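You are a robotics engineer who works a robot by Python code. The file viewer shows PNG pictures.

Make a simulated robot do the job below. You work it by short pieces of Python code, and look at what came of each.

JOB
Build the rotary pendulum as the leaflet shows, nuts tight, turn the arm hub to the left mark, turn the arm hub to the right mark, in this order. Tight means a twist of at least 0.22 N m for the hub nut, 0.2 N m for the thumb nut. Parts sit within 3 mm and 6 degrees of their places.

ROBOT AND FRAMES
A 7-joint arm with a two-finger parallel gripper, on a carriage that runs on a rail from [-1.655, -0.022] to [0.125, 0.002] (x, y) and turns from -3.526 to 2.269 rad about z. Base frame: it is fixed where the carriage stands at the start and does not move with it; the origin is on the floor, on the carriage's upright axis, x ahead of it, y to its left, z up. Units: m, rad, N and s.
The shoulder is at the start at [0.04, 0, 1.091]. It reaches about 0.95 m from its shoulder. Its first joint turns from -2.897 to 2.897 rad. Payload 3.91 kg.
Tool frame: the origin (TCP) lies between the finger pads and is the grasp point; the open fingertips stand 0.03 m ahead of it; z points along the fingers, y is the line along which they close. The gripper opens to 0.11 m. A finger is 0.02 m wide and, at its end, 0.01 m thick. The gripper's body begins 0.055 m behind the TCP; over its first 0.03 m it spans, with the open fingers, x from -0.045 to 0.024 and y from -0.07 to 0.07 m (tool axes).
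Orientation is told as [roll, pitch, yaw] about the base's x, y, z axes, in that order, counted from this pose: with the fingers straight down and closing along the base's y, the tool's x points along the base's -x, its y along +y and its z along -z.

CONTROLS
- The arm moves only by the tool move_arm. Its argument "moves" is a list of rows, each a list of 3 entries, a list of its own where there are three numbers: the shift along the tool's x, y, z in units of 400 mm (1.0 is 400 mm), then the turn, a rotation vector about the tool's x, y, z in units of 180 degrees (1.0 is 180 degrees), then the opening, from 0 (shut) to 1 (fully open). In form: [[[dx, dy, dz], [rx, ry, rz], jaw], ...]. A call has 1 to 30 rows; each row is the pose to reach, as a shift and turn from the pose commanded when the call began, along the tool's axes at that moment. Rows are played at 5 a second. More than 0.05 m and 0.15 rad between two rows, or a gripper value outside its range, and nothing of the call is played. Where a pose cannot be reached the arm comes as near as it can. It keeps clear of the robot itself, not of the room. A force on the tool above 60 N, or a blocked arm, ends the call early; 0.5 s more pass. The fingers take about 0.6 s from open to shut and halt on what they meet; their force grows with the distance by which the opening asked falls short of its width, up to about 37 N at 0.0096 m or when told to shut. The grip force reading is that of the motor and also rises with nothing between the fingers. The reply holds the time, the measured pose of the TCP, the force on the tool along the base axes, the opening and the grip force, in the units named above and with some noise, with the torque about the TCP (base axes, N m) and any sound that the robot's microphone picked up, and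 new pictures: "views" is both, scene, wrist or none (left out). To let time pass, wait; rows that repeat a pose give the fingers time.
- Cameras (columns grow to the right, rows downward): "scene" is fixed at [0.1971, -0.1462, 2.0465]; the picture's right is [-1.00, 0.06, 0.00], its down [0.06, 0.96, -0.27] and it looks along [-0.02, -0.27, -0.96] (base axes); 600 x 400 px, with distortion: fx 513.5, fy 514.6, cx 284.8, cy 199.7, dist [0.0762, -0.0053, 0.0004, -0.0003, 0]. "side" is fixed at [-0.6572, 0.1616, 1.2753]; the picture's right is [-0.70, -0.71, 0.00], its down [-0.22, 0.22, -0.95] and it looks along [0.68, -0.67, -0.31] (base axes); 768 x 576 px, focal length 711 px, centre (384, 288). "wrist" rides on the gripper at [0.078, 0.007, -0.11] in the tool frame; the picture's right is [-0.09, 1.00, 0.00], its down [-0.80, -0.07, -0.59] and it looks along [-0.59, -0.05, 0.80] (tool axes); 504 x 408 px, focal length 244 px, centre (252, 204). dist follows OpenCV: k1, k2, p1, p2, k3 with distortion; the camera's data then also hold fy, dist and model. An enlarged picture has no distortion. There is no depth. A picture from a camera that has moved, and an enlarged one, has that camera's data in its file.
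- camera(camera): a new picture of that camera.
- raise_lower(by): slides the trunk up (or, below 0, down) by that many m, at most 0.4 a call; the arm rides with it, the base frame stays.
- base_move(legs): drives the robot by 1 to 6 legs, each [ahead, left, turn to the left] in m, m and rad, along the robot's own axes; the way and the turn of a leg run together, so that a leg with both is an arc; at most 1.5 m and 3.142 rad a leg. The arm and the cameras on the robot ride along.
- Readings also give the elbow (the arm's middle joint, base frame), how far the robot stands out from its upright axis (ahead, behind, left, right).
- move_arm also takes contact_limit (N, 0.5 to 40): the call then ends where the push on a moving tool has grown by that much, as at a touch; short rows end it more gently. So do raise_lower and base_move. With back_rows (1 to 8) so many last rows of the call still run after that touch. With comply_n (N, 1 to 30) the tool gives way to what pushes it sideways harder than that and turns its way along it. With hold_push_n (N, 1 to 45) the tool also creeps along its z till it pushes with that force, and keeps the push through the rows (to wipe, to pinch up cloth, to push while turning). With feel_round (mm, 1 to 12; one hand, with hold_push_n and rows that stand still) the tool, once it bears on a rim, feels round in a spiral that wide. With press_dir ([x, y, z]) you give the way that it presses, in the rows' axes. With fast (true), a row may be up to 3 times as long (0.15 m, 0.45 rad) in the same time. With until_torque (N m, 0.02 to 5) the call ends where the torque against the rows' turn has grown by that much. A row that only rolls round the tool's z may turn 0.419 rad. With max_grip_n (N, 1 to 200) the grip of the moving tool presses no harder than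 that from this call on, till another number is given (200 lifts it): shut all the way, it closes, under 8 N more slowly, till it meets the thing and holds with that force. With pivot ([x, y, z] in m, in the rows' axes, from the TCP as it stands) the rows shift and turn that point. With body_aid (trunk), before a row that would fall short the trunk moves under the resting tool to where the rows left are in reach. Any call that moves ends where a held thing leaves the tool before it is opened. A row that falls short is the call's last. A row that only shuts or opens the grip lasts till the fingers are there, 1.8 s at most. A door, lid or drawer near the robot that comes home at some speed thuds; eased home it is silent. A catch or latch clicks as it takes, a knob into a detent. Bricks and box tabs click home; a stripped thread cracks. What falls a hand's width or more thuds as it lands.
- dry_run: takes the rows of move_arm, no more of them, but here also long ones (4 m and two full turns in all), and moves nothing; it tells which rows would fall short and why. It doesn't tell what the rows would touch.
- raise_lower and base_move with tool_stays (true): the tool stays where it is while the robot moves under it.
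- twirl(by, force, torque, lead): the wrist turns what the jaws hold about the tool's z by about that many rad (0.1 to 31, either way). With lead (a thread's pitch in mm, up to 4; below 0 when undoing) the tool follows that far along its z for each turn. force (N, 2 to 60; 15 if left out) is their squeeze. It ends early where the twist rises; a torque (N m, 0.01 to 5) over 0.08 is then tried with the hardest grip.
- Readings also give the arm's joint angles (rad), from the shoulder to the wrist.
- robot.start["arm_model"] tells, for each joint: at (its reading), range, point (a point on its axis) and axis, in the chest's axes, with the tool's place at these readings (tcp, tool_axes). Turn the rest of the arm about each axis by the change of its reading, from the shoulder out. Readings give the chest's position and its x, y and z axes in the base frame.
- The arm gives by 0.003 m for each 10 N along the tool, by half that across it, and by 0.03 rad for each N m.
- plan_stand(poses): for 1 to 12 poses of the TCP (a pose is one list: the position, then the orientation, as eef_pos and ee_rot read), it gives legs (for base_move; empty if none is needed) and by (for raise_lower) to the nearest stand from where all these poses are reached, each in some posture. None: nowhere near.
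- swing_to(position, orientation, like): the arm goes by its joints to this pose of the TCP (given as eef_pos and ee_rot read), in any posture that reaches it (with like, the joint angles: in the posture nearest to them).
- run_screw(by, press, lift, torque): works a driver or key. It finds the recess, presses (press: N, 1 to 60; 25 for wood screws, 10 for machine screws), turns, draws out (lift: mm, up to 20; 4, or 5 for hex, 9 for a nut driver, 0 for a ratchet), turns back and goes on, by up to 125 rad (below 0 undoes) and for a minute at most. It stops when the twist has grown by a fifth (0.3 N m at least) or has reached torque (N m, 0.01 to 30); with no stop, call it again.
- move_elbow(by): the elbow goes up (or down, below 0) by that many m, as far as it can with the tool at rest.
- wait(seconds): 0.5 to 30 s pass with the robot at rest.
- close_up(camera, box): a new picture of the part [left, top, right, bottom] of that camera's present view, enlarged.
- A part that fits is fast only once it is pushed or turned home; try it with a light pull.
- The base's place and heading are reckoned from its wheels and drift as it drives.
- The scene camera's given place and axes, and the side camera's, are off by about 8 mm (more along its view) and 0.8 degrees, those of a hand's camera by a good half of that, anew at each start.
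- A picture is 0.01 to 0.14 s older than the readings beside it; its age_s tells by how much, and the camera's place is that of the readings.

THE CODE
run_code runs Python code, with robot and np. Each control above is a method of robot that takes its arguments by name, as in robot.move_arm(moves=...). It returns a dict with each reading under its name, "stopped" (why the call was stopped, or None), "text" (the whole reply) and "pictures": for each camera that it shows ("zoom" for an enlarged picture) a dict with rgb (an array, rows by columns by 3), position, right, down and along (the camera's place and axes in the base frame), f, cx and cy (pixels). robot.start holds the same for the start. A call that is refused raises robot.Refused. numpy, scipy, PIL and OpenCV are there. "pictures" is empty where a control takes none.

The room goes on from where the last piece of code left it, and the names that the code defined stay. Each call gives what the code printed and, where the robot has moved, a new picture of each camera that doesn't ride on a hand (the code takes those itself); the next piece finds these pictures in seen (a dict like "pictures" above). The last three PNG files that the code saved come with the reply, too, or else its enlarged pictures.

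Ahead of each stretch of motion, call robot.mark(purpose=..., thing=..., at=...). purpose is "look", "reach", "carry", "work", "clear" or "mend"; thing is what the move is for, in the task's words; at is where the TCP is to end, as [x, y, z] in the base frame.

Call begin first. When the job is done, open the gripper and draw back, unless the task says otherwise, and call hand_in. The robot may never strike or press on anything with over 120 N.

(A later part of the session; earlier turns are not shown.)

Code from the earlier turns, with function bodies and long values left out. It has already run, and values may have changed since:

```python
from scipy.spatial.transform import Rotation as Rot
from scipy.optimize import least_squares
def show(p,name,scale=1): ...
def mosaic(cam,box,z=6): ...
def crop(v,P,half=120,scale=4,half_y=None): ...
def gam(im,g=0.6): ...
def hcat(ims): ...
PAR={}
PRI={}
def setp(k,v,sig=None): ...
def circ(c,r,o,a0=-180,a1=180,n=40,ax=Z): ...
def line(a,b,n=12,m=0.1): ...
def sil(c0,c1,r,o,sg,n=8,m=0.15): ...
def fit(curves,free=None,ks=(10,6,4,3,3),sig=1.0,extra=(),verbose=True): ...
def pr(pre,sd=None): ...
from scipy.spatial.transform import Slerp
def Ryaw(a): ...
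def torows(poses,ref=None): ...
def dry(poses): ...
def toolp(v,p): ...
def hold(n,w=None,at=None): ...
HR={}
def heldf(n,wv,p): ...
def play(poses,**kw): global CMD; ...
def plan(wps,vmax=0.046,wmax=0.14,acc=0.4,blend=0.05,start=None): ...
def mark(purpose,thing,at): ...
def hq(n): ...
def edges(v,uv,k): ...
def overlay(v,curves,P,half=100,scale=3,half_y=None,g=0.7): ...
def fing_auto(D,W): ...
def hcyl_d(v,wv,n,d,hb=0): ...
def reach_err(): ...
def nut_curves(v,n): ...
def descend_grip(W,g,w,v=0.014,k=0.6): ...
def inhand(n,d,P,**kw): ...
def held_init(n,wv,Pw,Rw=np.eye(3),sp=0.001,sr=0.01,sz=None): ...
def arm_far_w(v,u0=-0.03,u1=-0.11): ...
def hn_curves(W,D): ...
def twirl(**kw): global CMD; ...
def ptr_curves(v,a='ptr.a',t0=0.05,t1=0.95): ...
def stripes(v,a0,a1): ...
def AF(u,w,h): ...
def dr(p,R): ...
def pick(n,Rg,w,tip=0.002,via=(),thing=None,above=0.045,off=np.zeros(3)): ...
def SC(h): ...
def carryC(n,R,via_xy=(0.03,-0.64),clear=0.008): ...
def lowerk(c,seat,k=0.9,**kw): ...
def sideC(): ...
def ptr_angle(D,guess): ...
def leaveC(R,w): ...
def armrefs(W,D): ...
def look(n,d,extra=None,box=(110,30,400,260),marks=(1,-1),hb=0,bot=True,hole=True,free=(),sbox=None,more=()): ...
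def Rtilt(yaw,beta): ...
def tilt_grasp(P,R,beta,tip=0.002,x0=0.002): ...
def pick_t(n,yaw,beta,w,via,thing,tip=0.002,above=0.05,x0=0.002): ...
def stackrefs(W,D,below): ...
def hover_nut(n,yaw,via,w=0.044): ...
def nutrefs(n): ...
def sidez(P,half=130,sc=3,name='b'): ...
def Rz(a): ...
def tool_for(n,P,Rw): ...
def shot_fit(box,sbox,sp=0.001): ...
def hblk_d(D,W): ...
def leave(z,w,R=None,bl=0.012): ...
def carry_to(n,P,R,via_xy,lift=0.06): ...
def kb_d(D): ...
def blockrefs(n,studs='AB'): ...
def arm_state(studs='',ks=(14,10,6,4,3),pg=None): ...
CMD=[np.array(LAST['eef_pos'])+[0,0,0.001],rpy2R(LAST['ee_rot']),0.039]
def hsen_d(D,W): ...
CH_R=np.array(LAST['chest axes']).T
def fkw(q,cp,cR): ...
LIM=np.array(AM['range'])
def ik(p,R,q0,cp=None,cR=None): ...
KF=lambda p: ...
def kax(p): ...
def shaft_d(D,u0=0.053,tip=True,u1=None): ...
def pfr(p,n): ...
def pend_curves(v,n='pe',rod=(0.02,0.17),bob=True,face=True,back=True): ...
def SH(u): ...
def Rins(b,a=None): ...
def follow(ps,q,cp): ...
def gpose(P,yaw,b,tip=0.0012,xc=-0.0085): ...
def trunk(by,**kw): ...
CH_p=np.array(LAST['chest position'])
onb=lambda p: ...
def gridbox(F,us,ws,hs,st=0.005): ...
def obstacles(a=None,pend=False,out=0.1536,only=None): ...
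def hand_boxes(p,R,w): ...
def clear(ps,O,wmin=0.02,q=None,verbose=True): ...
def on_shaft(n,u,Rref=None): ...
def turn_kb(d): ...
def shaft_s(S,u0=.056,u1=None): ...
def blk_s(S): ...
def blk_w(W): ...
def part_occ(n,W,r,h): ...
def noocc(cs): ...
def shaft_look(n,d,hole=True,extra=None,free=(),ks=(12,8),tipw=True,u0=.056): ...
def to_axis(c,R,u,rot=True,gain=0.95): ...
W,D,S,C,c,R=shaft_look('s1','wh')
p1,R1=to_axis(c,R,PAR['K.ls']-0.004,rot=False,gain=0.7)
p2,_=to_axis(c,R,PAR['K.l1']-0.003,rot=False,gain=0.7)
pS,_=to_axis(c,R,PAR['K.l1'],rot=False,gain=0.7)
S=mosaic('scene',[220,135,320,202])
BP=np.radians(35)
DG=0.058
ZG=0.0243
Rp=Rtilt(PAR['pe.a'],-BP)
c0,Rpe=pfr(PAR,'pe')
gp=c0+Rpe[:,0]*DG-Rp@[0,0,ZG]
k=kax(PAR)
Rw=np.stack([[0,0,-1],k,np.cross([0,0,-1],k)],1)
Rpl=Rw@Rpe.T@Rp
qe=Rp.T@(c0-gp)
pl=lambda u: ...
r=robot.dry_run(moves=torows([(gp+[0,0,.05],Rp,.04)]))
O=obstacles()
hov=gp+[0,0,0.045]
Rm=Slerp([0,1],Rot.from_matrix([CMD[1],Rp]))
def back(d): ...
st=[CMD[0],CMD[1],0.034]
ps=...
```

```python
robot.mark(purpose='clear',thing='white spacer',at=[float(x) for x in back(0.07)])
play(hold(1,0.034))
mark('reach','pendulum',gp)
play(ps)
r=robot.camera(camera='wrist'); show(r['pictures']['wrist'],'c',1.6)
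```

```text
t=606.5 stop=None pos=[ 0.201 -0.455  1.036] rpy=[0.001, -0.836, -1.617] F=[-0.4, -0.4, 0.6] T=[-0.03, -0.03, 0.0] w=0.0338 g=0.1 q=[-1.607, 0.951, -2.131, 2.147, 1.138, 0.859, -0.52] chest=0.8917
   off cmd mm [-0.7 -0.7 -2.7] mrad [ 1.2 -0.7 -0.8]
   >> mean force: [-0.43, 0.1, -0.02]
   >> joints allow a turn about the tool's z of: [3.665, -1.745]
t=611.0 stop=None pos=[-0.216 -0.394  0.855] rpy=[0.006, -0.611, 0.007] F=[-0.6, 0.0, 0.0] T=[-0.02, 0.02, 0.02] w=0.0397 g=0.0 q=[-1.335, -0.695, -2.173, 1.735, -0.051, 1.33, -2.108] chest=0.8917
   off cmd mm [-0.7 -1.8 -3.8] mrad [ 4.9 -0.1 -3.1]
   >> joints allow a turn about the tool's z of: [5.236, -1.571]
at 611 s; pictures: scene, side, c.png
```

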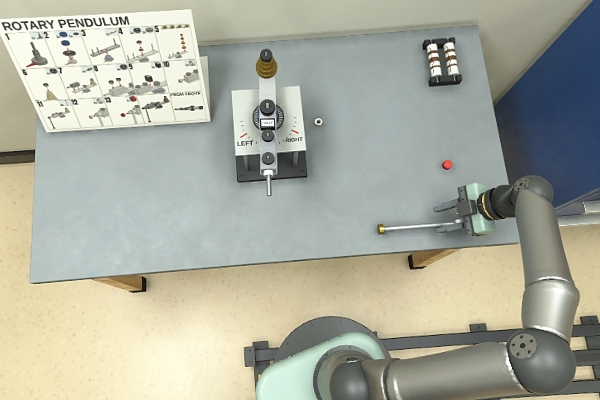

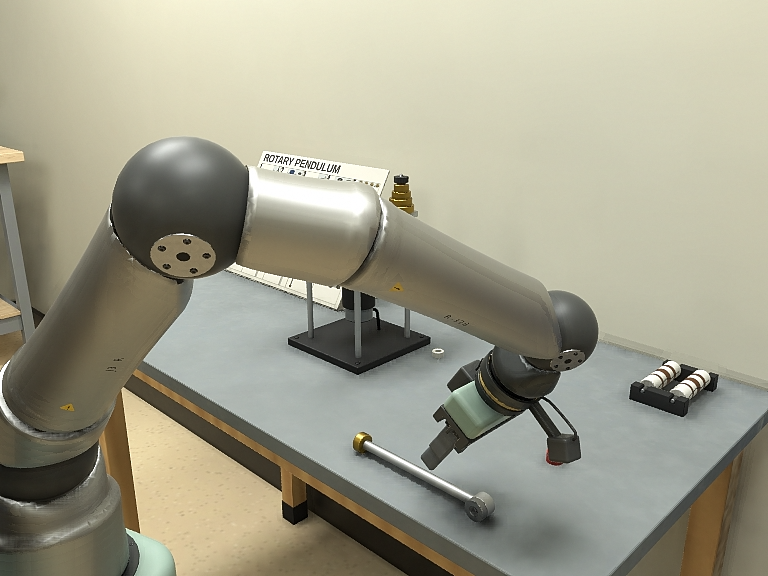

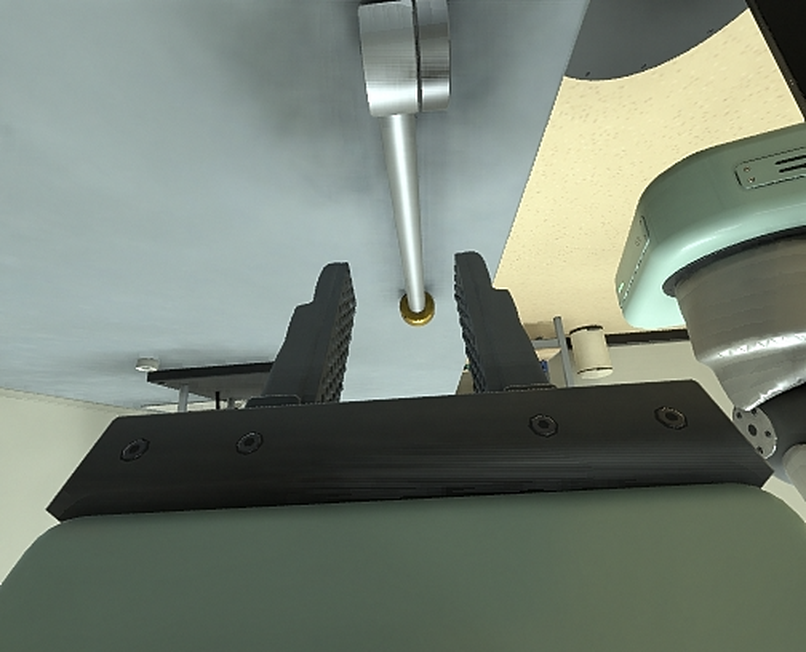

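```python
W,D=shot_fit((190,0,320,240),[400,430,528,526]); S=mosaic('scene',[370,185,475,250]); S['occ']=D['occ']
def eye_w(W,n='pe'):
    G=lambda p,u,w:pfr(p,n)[0]+pfr(p,n)[1]@[u,w,0]; A=lambda p,i:pfr(p,n)[1][:,i]
    return [(W,lambda p,o,k=k:circ(G(p,0,p[k]),p['P.re'],o,-60,60,20,A(p,1))) for k in ('P.w0','P.w1')]
C=pend_curves(W,face=False,back=False,rod=(0.03,0.15))+eye_w(W)+pend_curves(D)+fing_auto(D,W)
sd=fit(C,free=lambda k:k.startswith(W['id']),ks=(16,10,7,5,3,3)); pr(W['id'],sd)
print('tool-cmd',(toolp(W,PAR)[0]-CMD[0])*1e3)
show(hcat([overlay(W,C,c0+[.035,0,0],250,1,450),overlay(D,C,c0+[.04,0,.02],330,1.5,300)]),'a')
S2=mosaic('scene',[220,135,320,202]); show(gam(overlay(S2,shaft_s(S2)+blk_s(S2),SH(.05),180,2.5),1.2),'b')
```

```text
n 131 median |r| 0.3
V47_ {'e0': (-1.85, 3.33), 'e1': (-2.93, 2.58), 'e2': (-2.98, 0.54), 'e3': (0.46, 0.3), 'e4': (-2.46, 0.32), 'e5': (-2.94, 0.39)}
tool-cmd [ 0.576 -2.919 -2.559]
at 611 s; pictures: a.png, b.png
```

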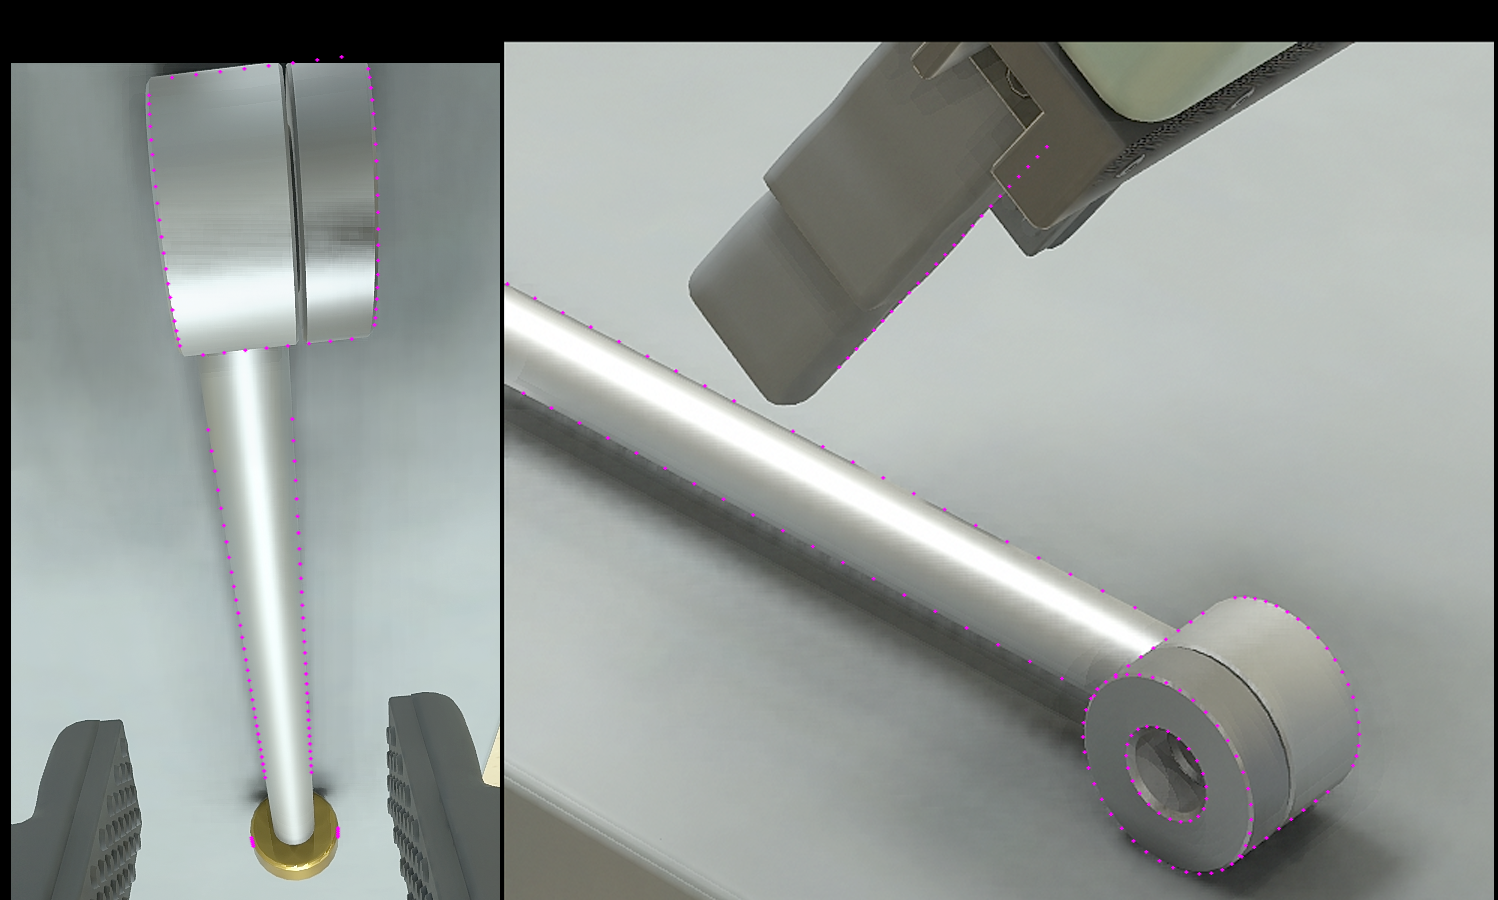

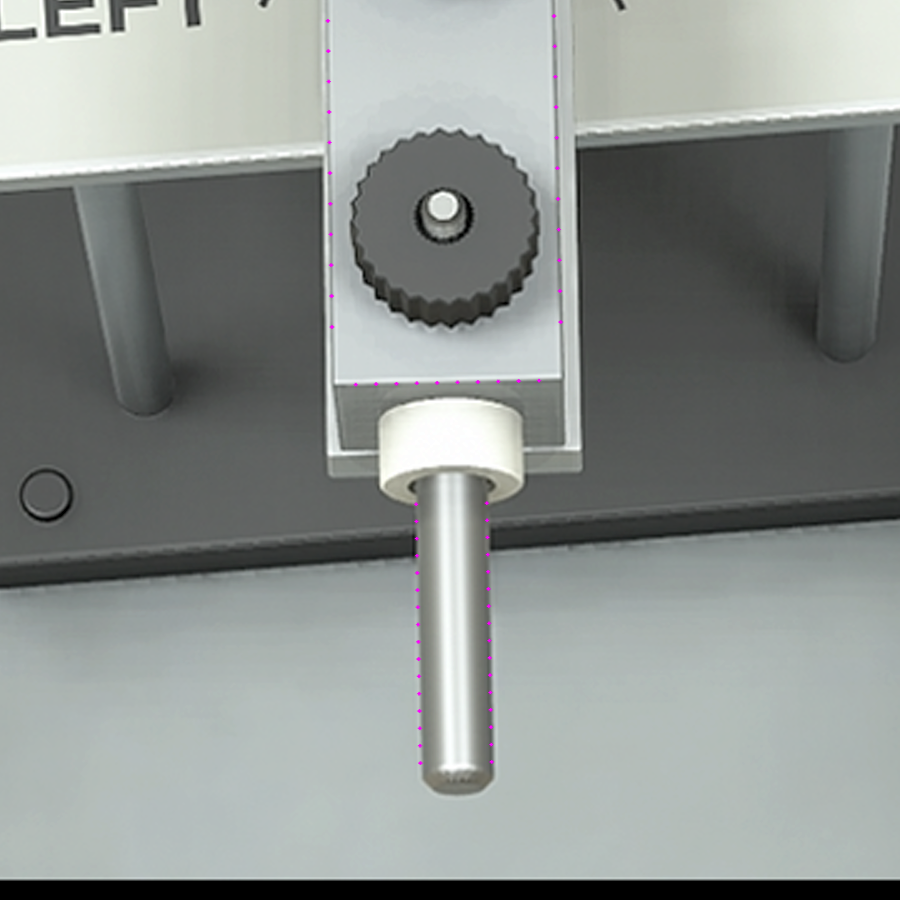

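```python
descend_grip(W,gp,0.028,v=0.016,k=0.9)
W,D=shot_fit((190,60,320,260),[410,440,538,536])
held_init('pn',W,c0,Rpe,sp=0.002,sr=0.01)
n=('pn',W)
C=pend_curves(W,n,face=False,back=False,rod=(0.025,0.05),bob=False)+eye_w(W,n)+pend_curves(D,n)+fing_auto(D,W)
sd=fit(C,free=lambda k:k.startswith(('pn',W['id'])),ks=(12,8,5,3,3),extra=[lambda p:(heldf('pn',W,p)[0][2]-p['pe.z'])/0.0003]); pr('pn',sd); pr(W['id'],sd)
c,R=heldf('pn',W,PAR); print(c-c0,Rot.from_matrix(R@Rpe.T).as_rotvec())
show(hcat([overlay(W,C,c0+[.015,0,0],250,1.2,375),overlay(D,C,c0+[.04,0,.01],330,1.5,300)]),'a')
```

```text
t=612.7 stop=None pos=[-0.217 -0.39   0.813] rpy=[0.005, -0.613, 0.008] F=[0.1, 0.6, 0.3] T=[0.03, 0.03, -0.03] w=0.0107 g=36.9 q=[-1.342, -0.766, -2.196, 1.772, -0.108, 1.251, -2.11] chest=0.8917
   off cmd mm [-0.7 -0.8 -2.7] mrad [ 4.1 -2.1 -2.6]
   >> mean force: [-0.22, 0.09, -0.22]
   >> joints allow a turn about the tool's z of: [5.236, -1.571]
n 202 median |r| 0.45
pn {'.t0': (46.69, 0.11), '.r0': (-4.39, 4.21), '.t1': (0.18, 0.04), '.r1': (-1.46, 4.47), '.t2': (-8.9, 0.26), '.r2': (5.14, 3.62)}
V48_ {'e0': (-1.31, 3.64), 'e1': (1.65, 3.12), 'e2': (-1.25, 3.32), 'e3': (0.08, 0.39), 'e4': (-1.43, 0.44), 'e5': (-2.31, 0.41)}
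[0.    0.001 0.   ] [ 0.005  0.    -0.003]
at 613 s; pictures: scene, side, a.png
```

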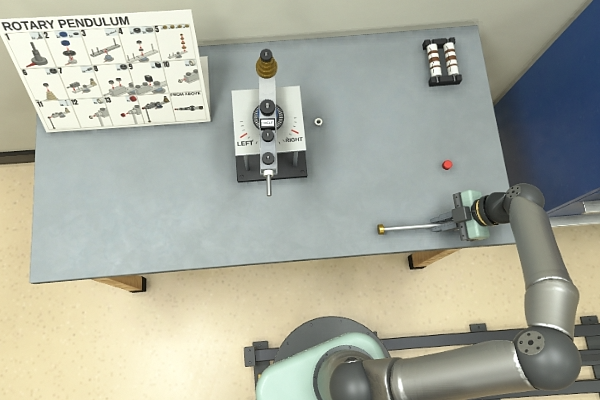

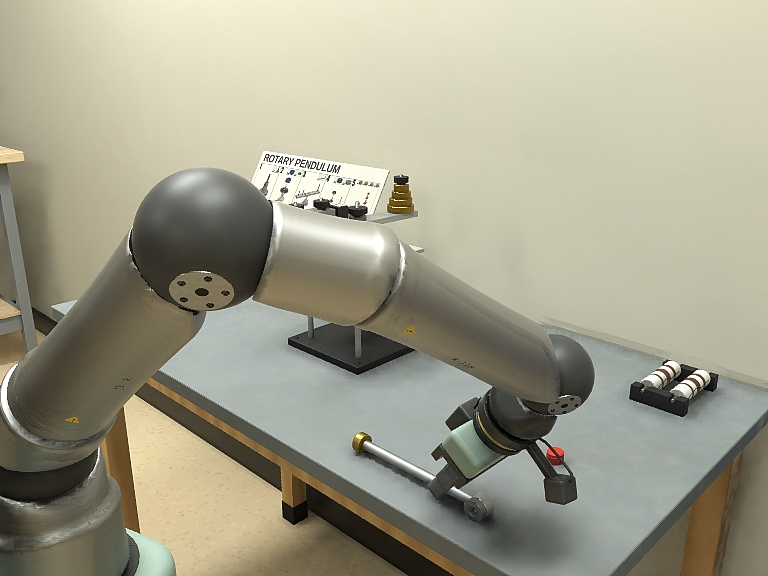

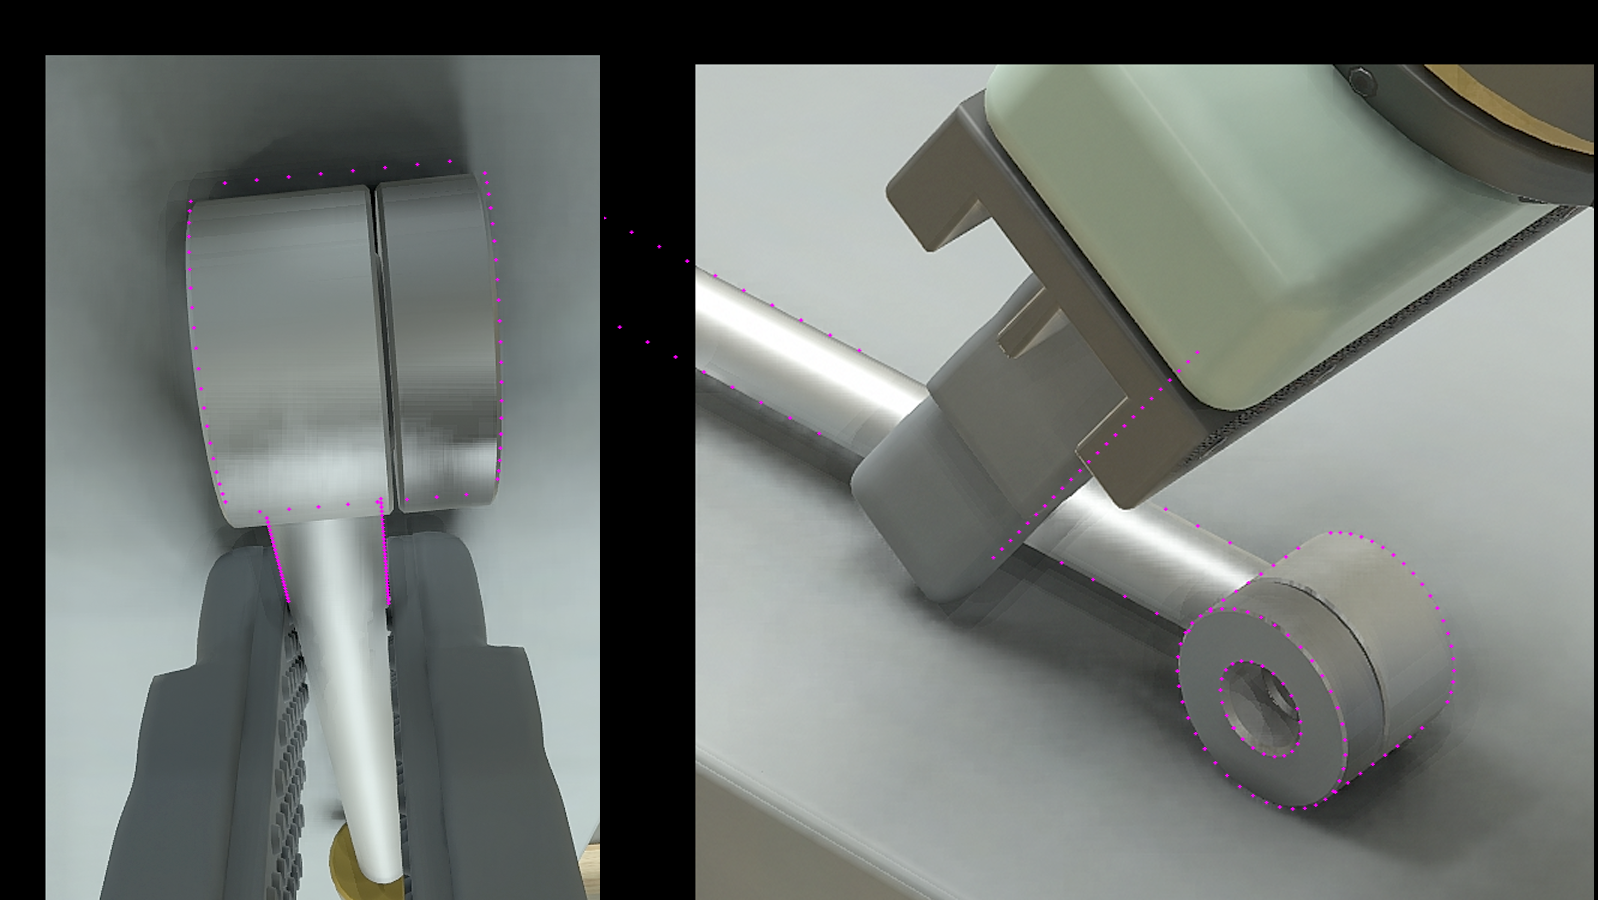

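```python
C=pend_curves(W,n,face=False,back=False,rod=(0.025,0.05),bob=False)+eye_w(W,n)+pend_curves(D,n)
sd=fit(C,free=lambda k:k.startswith(('pn',W['id'])),ks=(22,14,8,5,3,3),extra=[lambda p:(heldf('pn',W,p)[0][2]-p['pe.z'])/0.0003]); pr('pn',sd); pr(W['id'],sd)
c,R=heldf('pn',W,PAR); print(c-c0,Rot.from_matrix(R@Rpe.T).as_rotvec())
show(overlay(W,C,c0+[.015,0,0],250,1.2,375),'a')
def ik(p,R,q0,cp=None,cR=None):
    cp=CH_p if cp is None else cp; cR=CH_R if cR is None else cR; q0=np.array(q0)
    def f(q):
        a,B,_=fkw(q,cp,cR); return np.r_[(a-p)*10,Rot.from_matrix(B@R.T).as_rotvec()*3,0.02*(q-q0),0.05*np.maximum(0,abs(q-LIM.mean(1))-(LIM[:,1]-LIM[:,0])/2+0.3)]
    s=least_squares(f,np.clip(q0,LIM[:,0]+.01,LIM[:,1]-.01),bounds=(LIM[:,0],LIM[:,1])); return s.x,np.linalg.norm(s.fun[:3])/10
def pend_pose(u):
    k=kax(PAR); Rw=np.stack([[0,0,-1],k,np.cross([0,0,-1],k)],1); return tool_for('pn',SH(u-PAR['P.w0']),Rw)
ph,Rh=pend_pose(PAR['K.ls']+0.012); print(ph)
Rm=Slerp([0,1],Rot.from_matrix([CMD[1],Rh])); Rt_=lambda t:Rm([t]).as_matrix()[0]
ps=plan([(CMD[0]+[0,0,0.07],CMD[1],0.0,0.035,0.03),(np.array([-0.05,-0.325,0.99]),Rt_(.6),0.0,0.08,0.04),(np.array([0.225,-0.315,0.985]),Rh,0.0,0.05,0.035),(ph,Rh,0.0,0,0.025)])
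clear(ps,O,wmin=.012); dry(ps)
for p,R_,w in ps:
    Rp_=R_@HR['pn']; bob=p+R_@hq('pn')+Rp_[:,0]*.198; print(np.round(bob,3),end=' ')
```

```text
n 216 median |r| 0.33
pn {'.t0': (45.66, 0.1), '.r0': (-5.25, 4.11), '.t1': (0.16, 0.03), '.r1': (-2.23, 4.55), '.t2': (-9.22, 0.27), '.r2': (2.48, 3.41)}
V48_ {'e0': (-1.31, 3.64), 'e1': (1.24, 3.32), 'e2': (-2.12, 3.35), 'e3': (-0.59, 0.37), 'e4': (-1.34, 0.44), 'e5': (-3.16, 0.42)}
[0.    0.001 0.   ] [ 0.004 -0.001 -0.001]
[ 0.222 -0.412  0.978]
0 [-0.216 -0.389  0.824] hand 51 ('bench', 7) arm 378 [-1.33  -0.744 -2.18   1.769 -0.095  1.27  -2.113] 0.0
1 [-0.216 -0.389  0.849] hand 67 ('bench', 7) arm 378 [-1.315 -0.708 -2.157  1.749 -0.07   1.319 -2.108] 0.0
2 [-0.211 -0.388  0.877] hand 94 ('bench', 7) arm 378 [-1.293 -0.66  -2.125  1.739 -0.037  1.367 -2.102] 0.0
3 [-0.2   -0.383  0.893] hand 120 ('bench', 7) arm 377 [-1.271 -0.585 -2.099  1.776 -0.028  1.351 -2.092] 0.0
4 [-0.185 -0.378  0.905] hand 147 ('bench', 7) arm 374 [-1.245 -0.469 -2.069  1.847 -0.036  1.292 -2.078] 0.0
5 [-0.165 -0.37   0.918] hand 171 ('bench', 4) arm 355 [-1.203 -0.326 -2.026  1.925 -0.018  1.237 -2.075] 0.0
6 [-0.144 -0.362  0.931] hand 188 ('bench', 4) arm 332 [-1.155 -0.155 -1.991  1.993  0.033  1.195 -2.105] 0.0
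7 [-0.124 -0.354  0.944] hand 205 ('bench', 4) arm 300 [-1.16   0.053 -2.033  2.05   0.126  1.173 -2.181] 0.0
8 [-0.103 -0.346  0.956] hand 219 ('plate', 4) arm 267 [-1.223  0.234 -2.11   2.097  0.185  1.166 -2.222] 0.0
9 [-0.081 -0.339  0.967] hand 205 ('plate', 4) arm 236 [-1.289  0.383 -2.159  2.135  0.204  1.162 -2.216] 0.0
10 [-0.056 -0.333  0.977] hand 188 ('blk', 4) arm 206 [-1.347  0.517 -2.178  2.166  0.205  1.164 -2.183] 0.0
11 [-0.028 -0.327  0.984] hand 153 ('shaft', 4) arm 174 [-1.4    0.641 -2.175  2.185  0.203  1.181 -2.135] 0.0
12 [ 0.005 -0.324  0.988] hand 116 ('shaft', 4) arm 145 [-1.448  0.749 -2.153  2.189  0.207  1.217 -2.077] 0.0
13 [ 0.039 -0.322  0.988] hand 80 ('shaft', 4) arm 121 [-1.485  0.844 -2.113  2.18   0.213  1.258 -2.016] 0.0
14 [ 0.072 -0.321  0.988] hand 50 ('shaft', 4) arm 106 [-1.513  0.93  -2.067  2.156  0.219  1.307 -1.956] 0.0
15 [ 0.106 -0.319  0.987] hand 36 ('shaft', 4) arm 102 [-1.534  1.01  -2.02   2.118  0.221  1.365 -1.899] 0.0
16 [ 0.14  -0.318  0.987] hand 37 ('shaft', 4) arm 109 [-1.549  1.082 -1.975  2.067  0.219  1.43  -1.847] 0.0
17 [ 0.173 -0.317  0.986] hand 39 ('shaft', 4) arm 126 [-1.557  1.148 -1.932  2.003  0.213  1.501 -1.801] 0.0
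18 [ 0.201 -0.321  0.985] hand 40 ('shaft', 4) arm 145 [-1.543  1.211 -1.889  1.931  0.193  1.558 -1.767] 0.0
19 [ 0.217 -0.335  0.984] hand 42 ('shaft', 4) arm 152 [-1.502  1.227 -1.856  1.862  0.201  1.589 -1.75 ] 0.0
20 [ 0.223 -0.358  0.982] hand 42 ('shaft', 4) arm 148 [-1.439  1.226 -1.826  1.797  0.218  1.595 -1.743] 0.0
21 [ 0.223 -0.382  0.98 ] hand 37 ('shaft', 3) arm 141 [-1.374  1.223 -1.8    1.742  0.23   1.589 -1.743] 0.0
22 [ 0.222 -0.404  0.979] hand 28 ('shaft', 3) arm 136 [-1.312  1.222 -1.775  1.687  0.242  1.587 -1.742] 0.0
23 [ 0.222 -0.412  0.978] hand 28 ('shaft', 3) arm 134 [-1.288  1.222 -1.766  1.666  0.246  1.587 -1.742] 0.0
24 rows: every row is in reach
[-0.061 -0.387  0.805] [-0.061 -0.387  0.829] [-0.056 -0.385  0.858] [-0.046 -0.381  0.865] [-0.036 -0.376  0.859] [-0.021 -0.368  0.855] [-0.009 -0.361  0.852] [ 0.001 -0.353  0.849] [ 0.01  -0.345  0.848] [ 0.019 -0.339  0.847] [ 0.029 -0.333  0.845] [ 0.043 -0.327  0.844] [ 0.064 -0.324  0.843] [ 0.086 -0.322  0.839] [ 0.108 -0.32   0.835] [ 0.129 -0.319  0.832] [ 0.151 -0.318  0.83 ] [ 0.173 -0.316  0.829] [ 0.186 -0.32   0.829] [ 0.198 -0.334  0.828] [ 0.204 -0.357  0.827] [ 0.204 -0.381  0.825] [ 0.203 -0.403  0.824] [ 0.203 -0.412  0.823]
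at 613 s; pictures: scene, side, a.png
```

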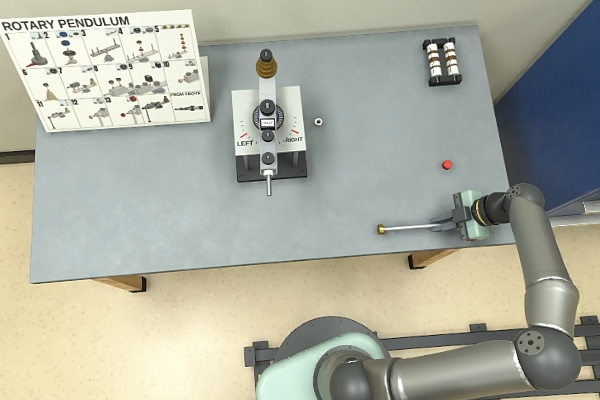

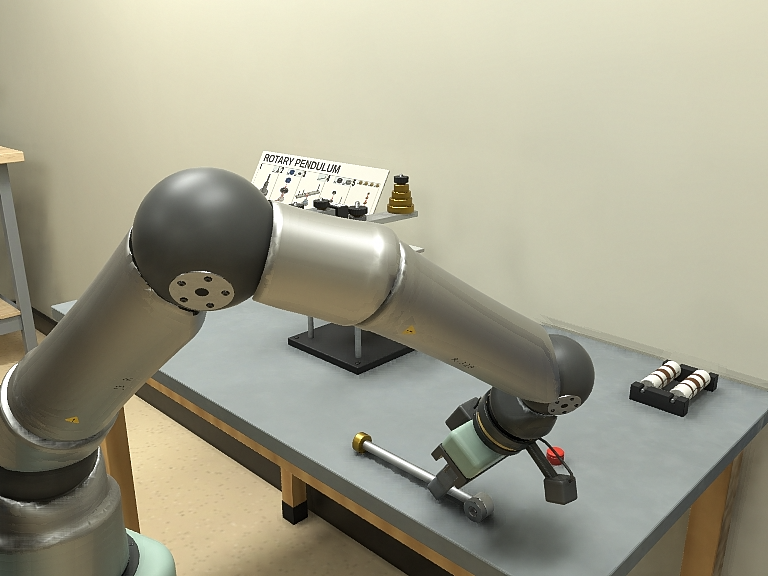

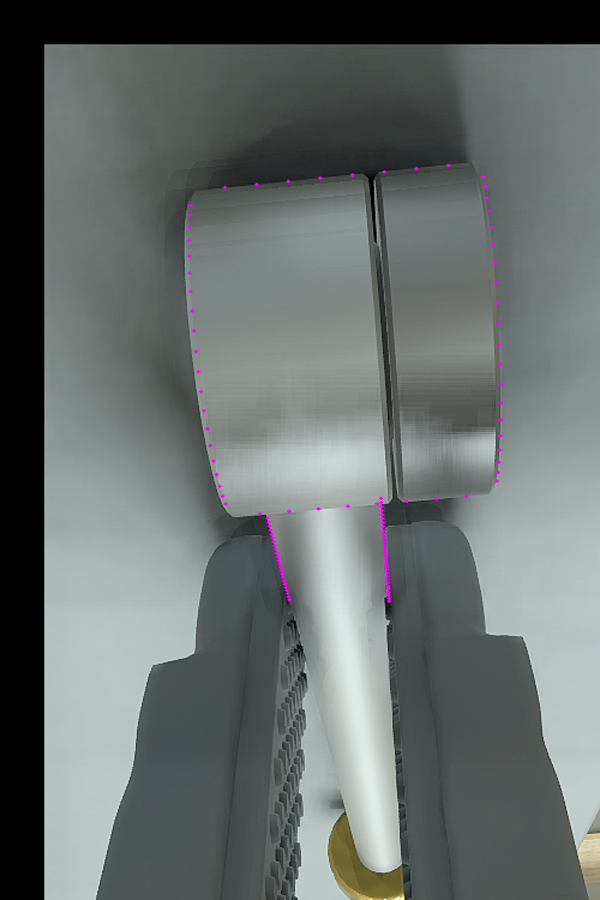

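```python
mark('carry','pendulum',pend_pose(PAR['K.l1']+0.0095)[0])
play(ps)
r=robot.camera(camera='wrist'); show(r['pictures']['wrist'],'c',1.6)
```

```text
t=617.9 stop=None pos=[ 0.224 -0.414  0.976] rpy=[0.005, 0.958, -0.04] F=[-0.2, 0.3, -0.9] T=[-0.01, -0.02, -0.01] w=0.0107 g=36.8 q=[-1.278, 1.26, -1.794, 1.662, 0.283, 1.6, -1.778] chest=0.8916
   off cmd mm [ 2.  -1.3 -1.9] mrad [ 3.8 -1.5 -0.6]
   >> joints allow a turn about the tool's z of: [5.411, -2.094]
at 618 s; pictures: scene, side, c.png
```

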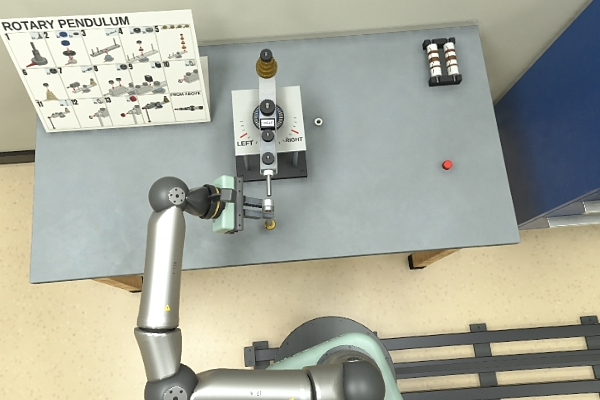

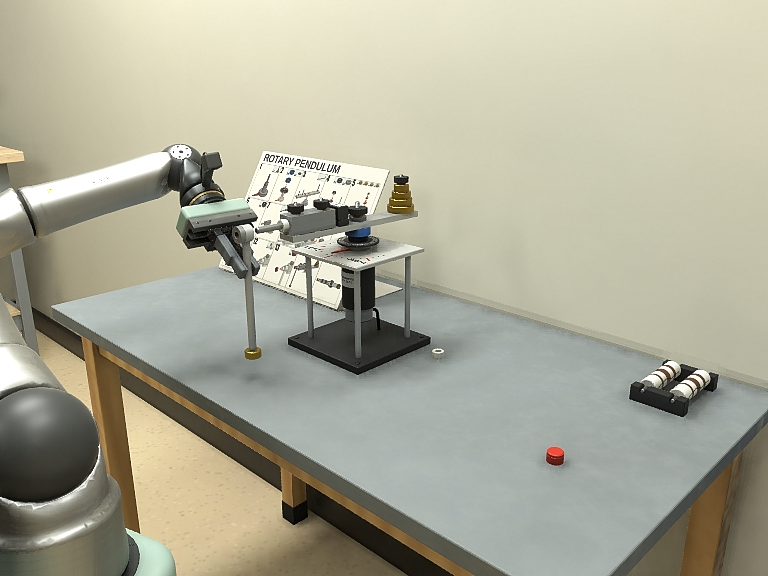

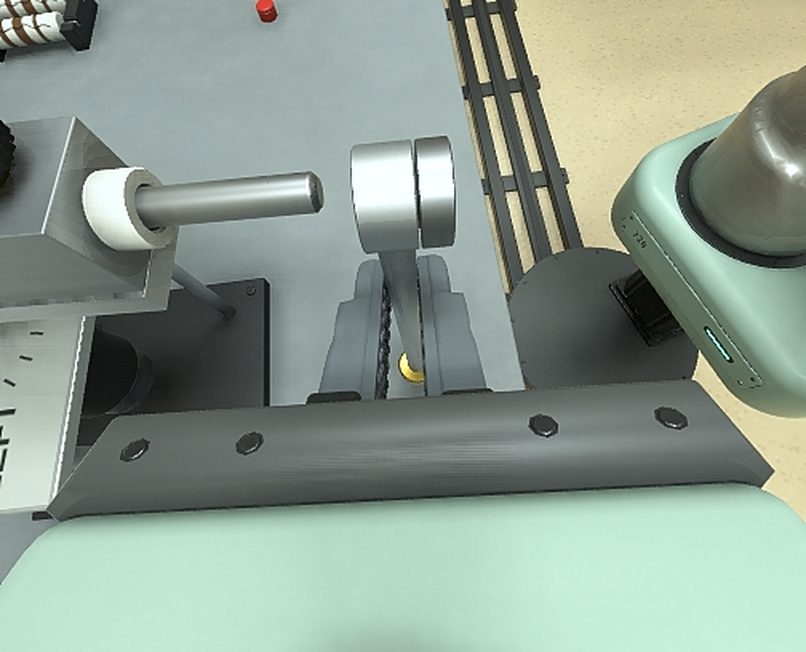

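```python
def pend_look(first=True):
    W,D=shot_fit((40,60,320,200),[205,190,333,370]); S=mosaic('scene',[220,155,320,232]); S['occ']=D['occ']; n=('pn',W)
    for i in range(3): PRI[f'pn.t{i}']=(PAR[f'pn.t{i}'],0.00005 if i==1 else 0.0008); PRI[f'pn.r{i}']=(PAR[f'pn.r{i}'],0.01)
    G=lambda p,u,w:pfr(p,n)[0]+pfr(p,n)[1]@[u,w,0]
    Cw=[(W,lambda p,o,s=s:sil(G(p,0,p['P.w0']),G(p,0,p['P.w1']),p['P.re'],o,s,12,0.1)) for s in (1,-1)]+eye_w(W,n)
    Cs=[(S,lambda p,o,s=s:sil(G(p,0,p['P.w0']),G(p,0,p['P.w1']),p['P.re'],o,s,12,0.1)) for s in (1,-1)]+eye_w(S,n)
    Cd=noocc(pend_curves(D,n,rod=(0.085,0.18),back=False)+[(D,lambda p,o,s=s:sil(G(p,.016,0),G(p,.04,0),p['P.rr'],o,s,10,0)) for s in (1,-1)])
    Ck=noocc(shaft_s(W,.058)+shaft_d(D,.062,tip=False))+shaft_s(S,.062)+blk_s(S)+noocc([(W,lambda p,o:line(KF(p)(p['K.l1'],-p['K.hw'],p['K.h']),KF(p)(p['K.l1'],p['K.hw'],p['K.h']),12))])
    C=Cw+Cs+Cd+Ck
    setp('kb.x',PAR['kb.x'],.0005); setp('kb.y',PAR['kb.y'],.0002); setp('kb.a',PAR['kb.a'],.005)
    fit(C,free=lambda k:k.startswith(W['id']),ks=(20,14,9))
    sd=fit(C,free=lambda k:k.startswith(('pn',W['id'],'kb.x','kb.y','kb.a')),ks=(9,6,4,3,3)); pr('pn',sd); pr(W['id'],sd); pr('kb.',sd)
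    c,R=heldf('pn',W,PAR); k=kax(PAR); cf=c+R[:,1]*PAR['P.w0']; u=(cf-SH(0))@k
    print('u-tip',(u-PAR['K.ls'])*1e3,'off axis',(cf-SH(u))*1e3,'tilt',(R[:,1]-k)*1e3,'rod',R[:,0],'tool-cmd',(toolp(W,PAR)[0]-CMD[0])*1e3)
    show(overlay(W,C,SH(.09),560,1.2,230),'a'); show(hcat([overlay(D,C,c+[0,-.02,-.08],260,0.9,500),overlay(S,C,c-k*.02,200,2.25,200)]),'b')
    return W,D,S,C,cf,R
W,D,S,C,cf,R=pend_look()
```

```text
n 333 median |r| 0.5
n 415 median |r| 0.32
pn {'.t0': (45.72, 0.06), '.r0': (-7.98, 4.31), '.t1': (0.13, 0.04), '.r1': (0.04, 6.19), '.t2': (-9.8, 0.17), '.r2': (0.06, 3.55)}
V49_ {'e0': (0.44, 2.3), 'e1': (-0.1, 3.41), 'e2': (1.83, 2.6), 'e3': (1.87, 0.3), 'e4': (-1.77, 0.3), 'e5': (-2.03, 0.27)}
kb. {'x': (198.07, 0.23), 'y': (-528.63, 0.13), 'a': (1528.69, 2.74), 'z': 1006.13}
u-tip 10.277892331861354 off axis [ 2.624 -0.111 -1.68 ] tilt [ 0.029 -0.009  3.996] rod [-0.002  0.004 -1.   ] tool-cmd [ 1.892 -1.793 -2.038]
at 618 s; pictures: a.png, b.png
```

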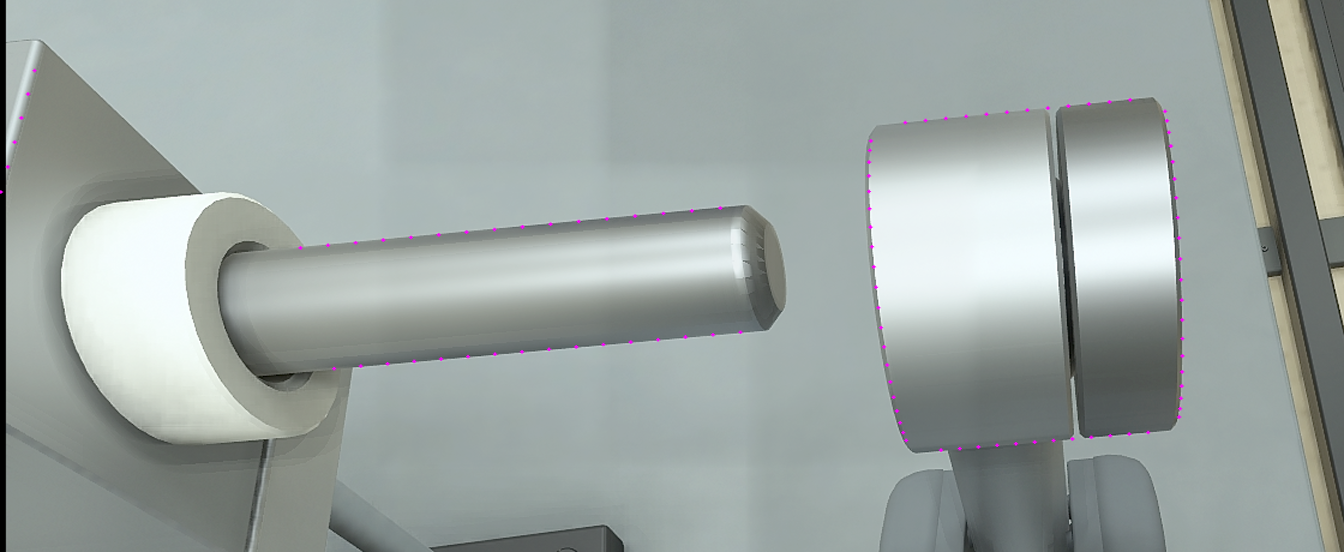

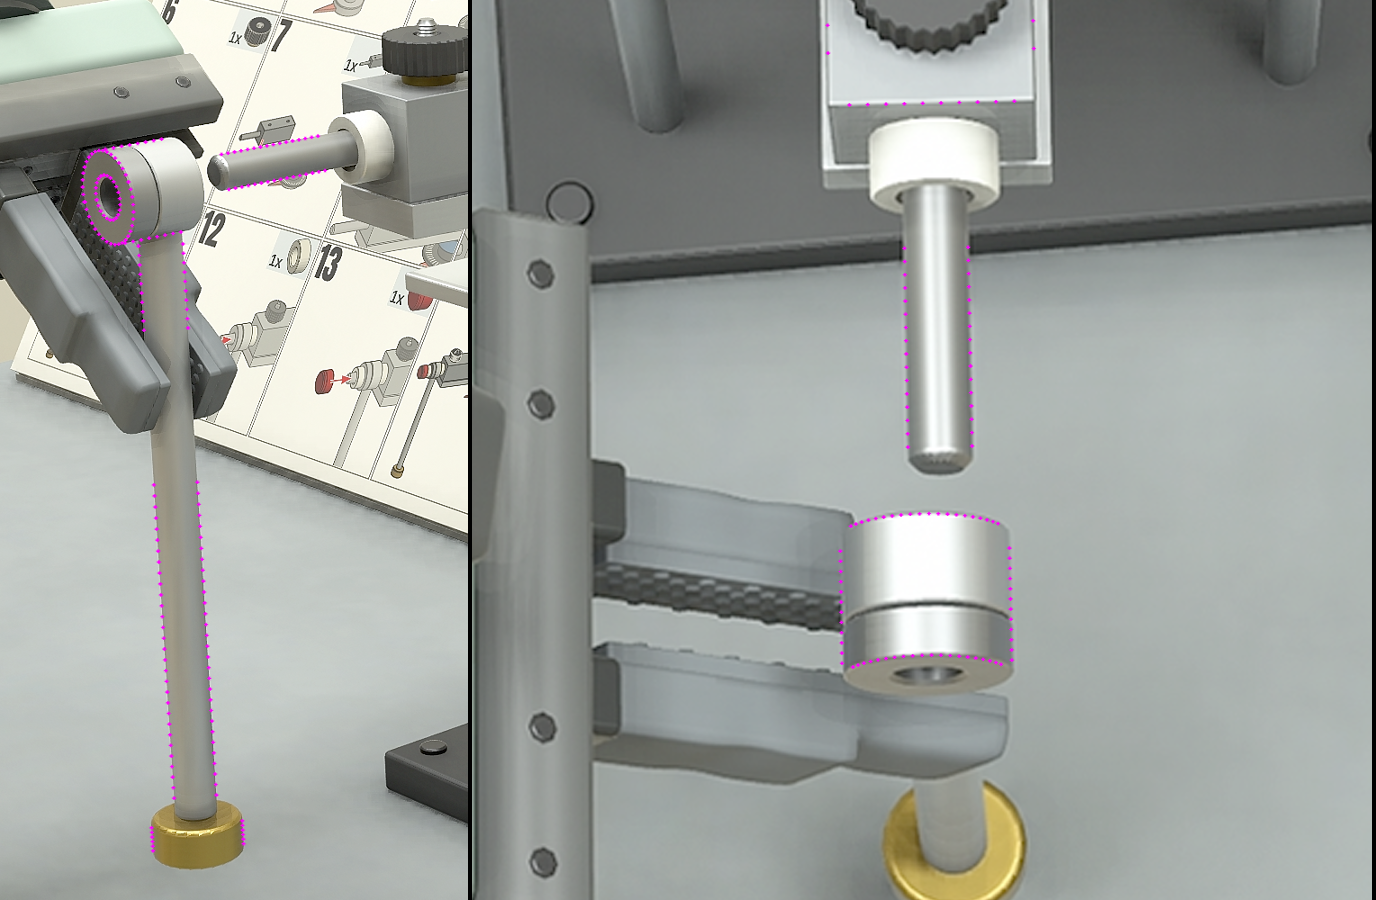

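```python
Rz_=R[:,[2,0,1]]
p1,R1=to_axis(cf,Rz_,PAR['K.ls']+0.004,gain=0.92); p2,_=to_axis(cf,Rz_,PAR['K.ls']+0.0005,gain=0.92)
ps=plan([(p1,R1,0.0,0.002),(p2,R1,0.0)],vmax=0.006); dry(ps)
play(ps,contact_limit=4)
W,D,S,C,cf,R=pend_look()
```

```text
3 rows: every row is in reach
t=618.9 stop=None pos=[ 0.219 -0.423  0.976] rpy=[-0.01, 0.956, -0.051] F=[0.5, -0.8, -1.0] T=[-0.01, -0.03, -0.01] w=0.0107 g=36.5 q=[-1.257, 1.255, -1.789, 1.649, 0.286, 1.587, -1.773] chest=0.8916
   off cmd mm [ 0.1 -0.4 -3.5] mrad [-0.9 -3.2  0.7]
   >> joints allow a turn about the tool's z of: [5.411, -2.094]
n 344 median |r| 0.41
n 424 median |r| 0.32
pn {'.t0': (45.73, 0.06), '.r0': (-6.37, 4.36), '.t1': (0.11, 0.04), '.r1': (2.69, 6.2), '.t2': (-9.86, 0.16), '.r2': (0.53, 3.59)}
V50_ {'e0': (-1.47, 2.48), 'e1': (-0.26, 3.1), 'e2': (0.48, 2.69), 'e3': (0.18, 0.29), 'e4': (-0.66, 0.31), 'e5': (-3.28, 0.24)}
kb. {'x': (198.12, 0.23), 'y': (-528.64, 0.12), 'a': (1529.21, 2.71), 'z': 1006.13}
u-tip 1.4583159866658202 off axis [-1.485  0.062 -1.338] tilt [ 0.831 -0.04  -3.207] rod [-0.005 -0.003 -1.   ] tool-cmd [ 0.212 -0.871 -3.287]
at 619 s; pictures: scene, side, a.png, b.png
```

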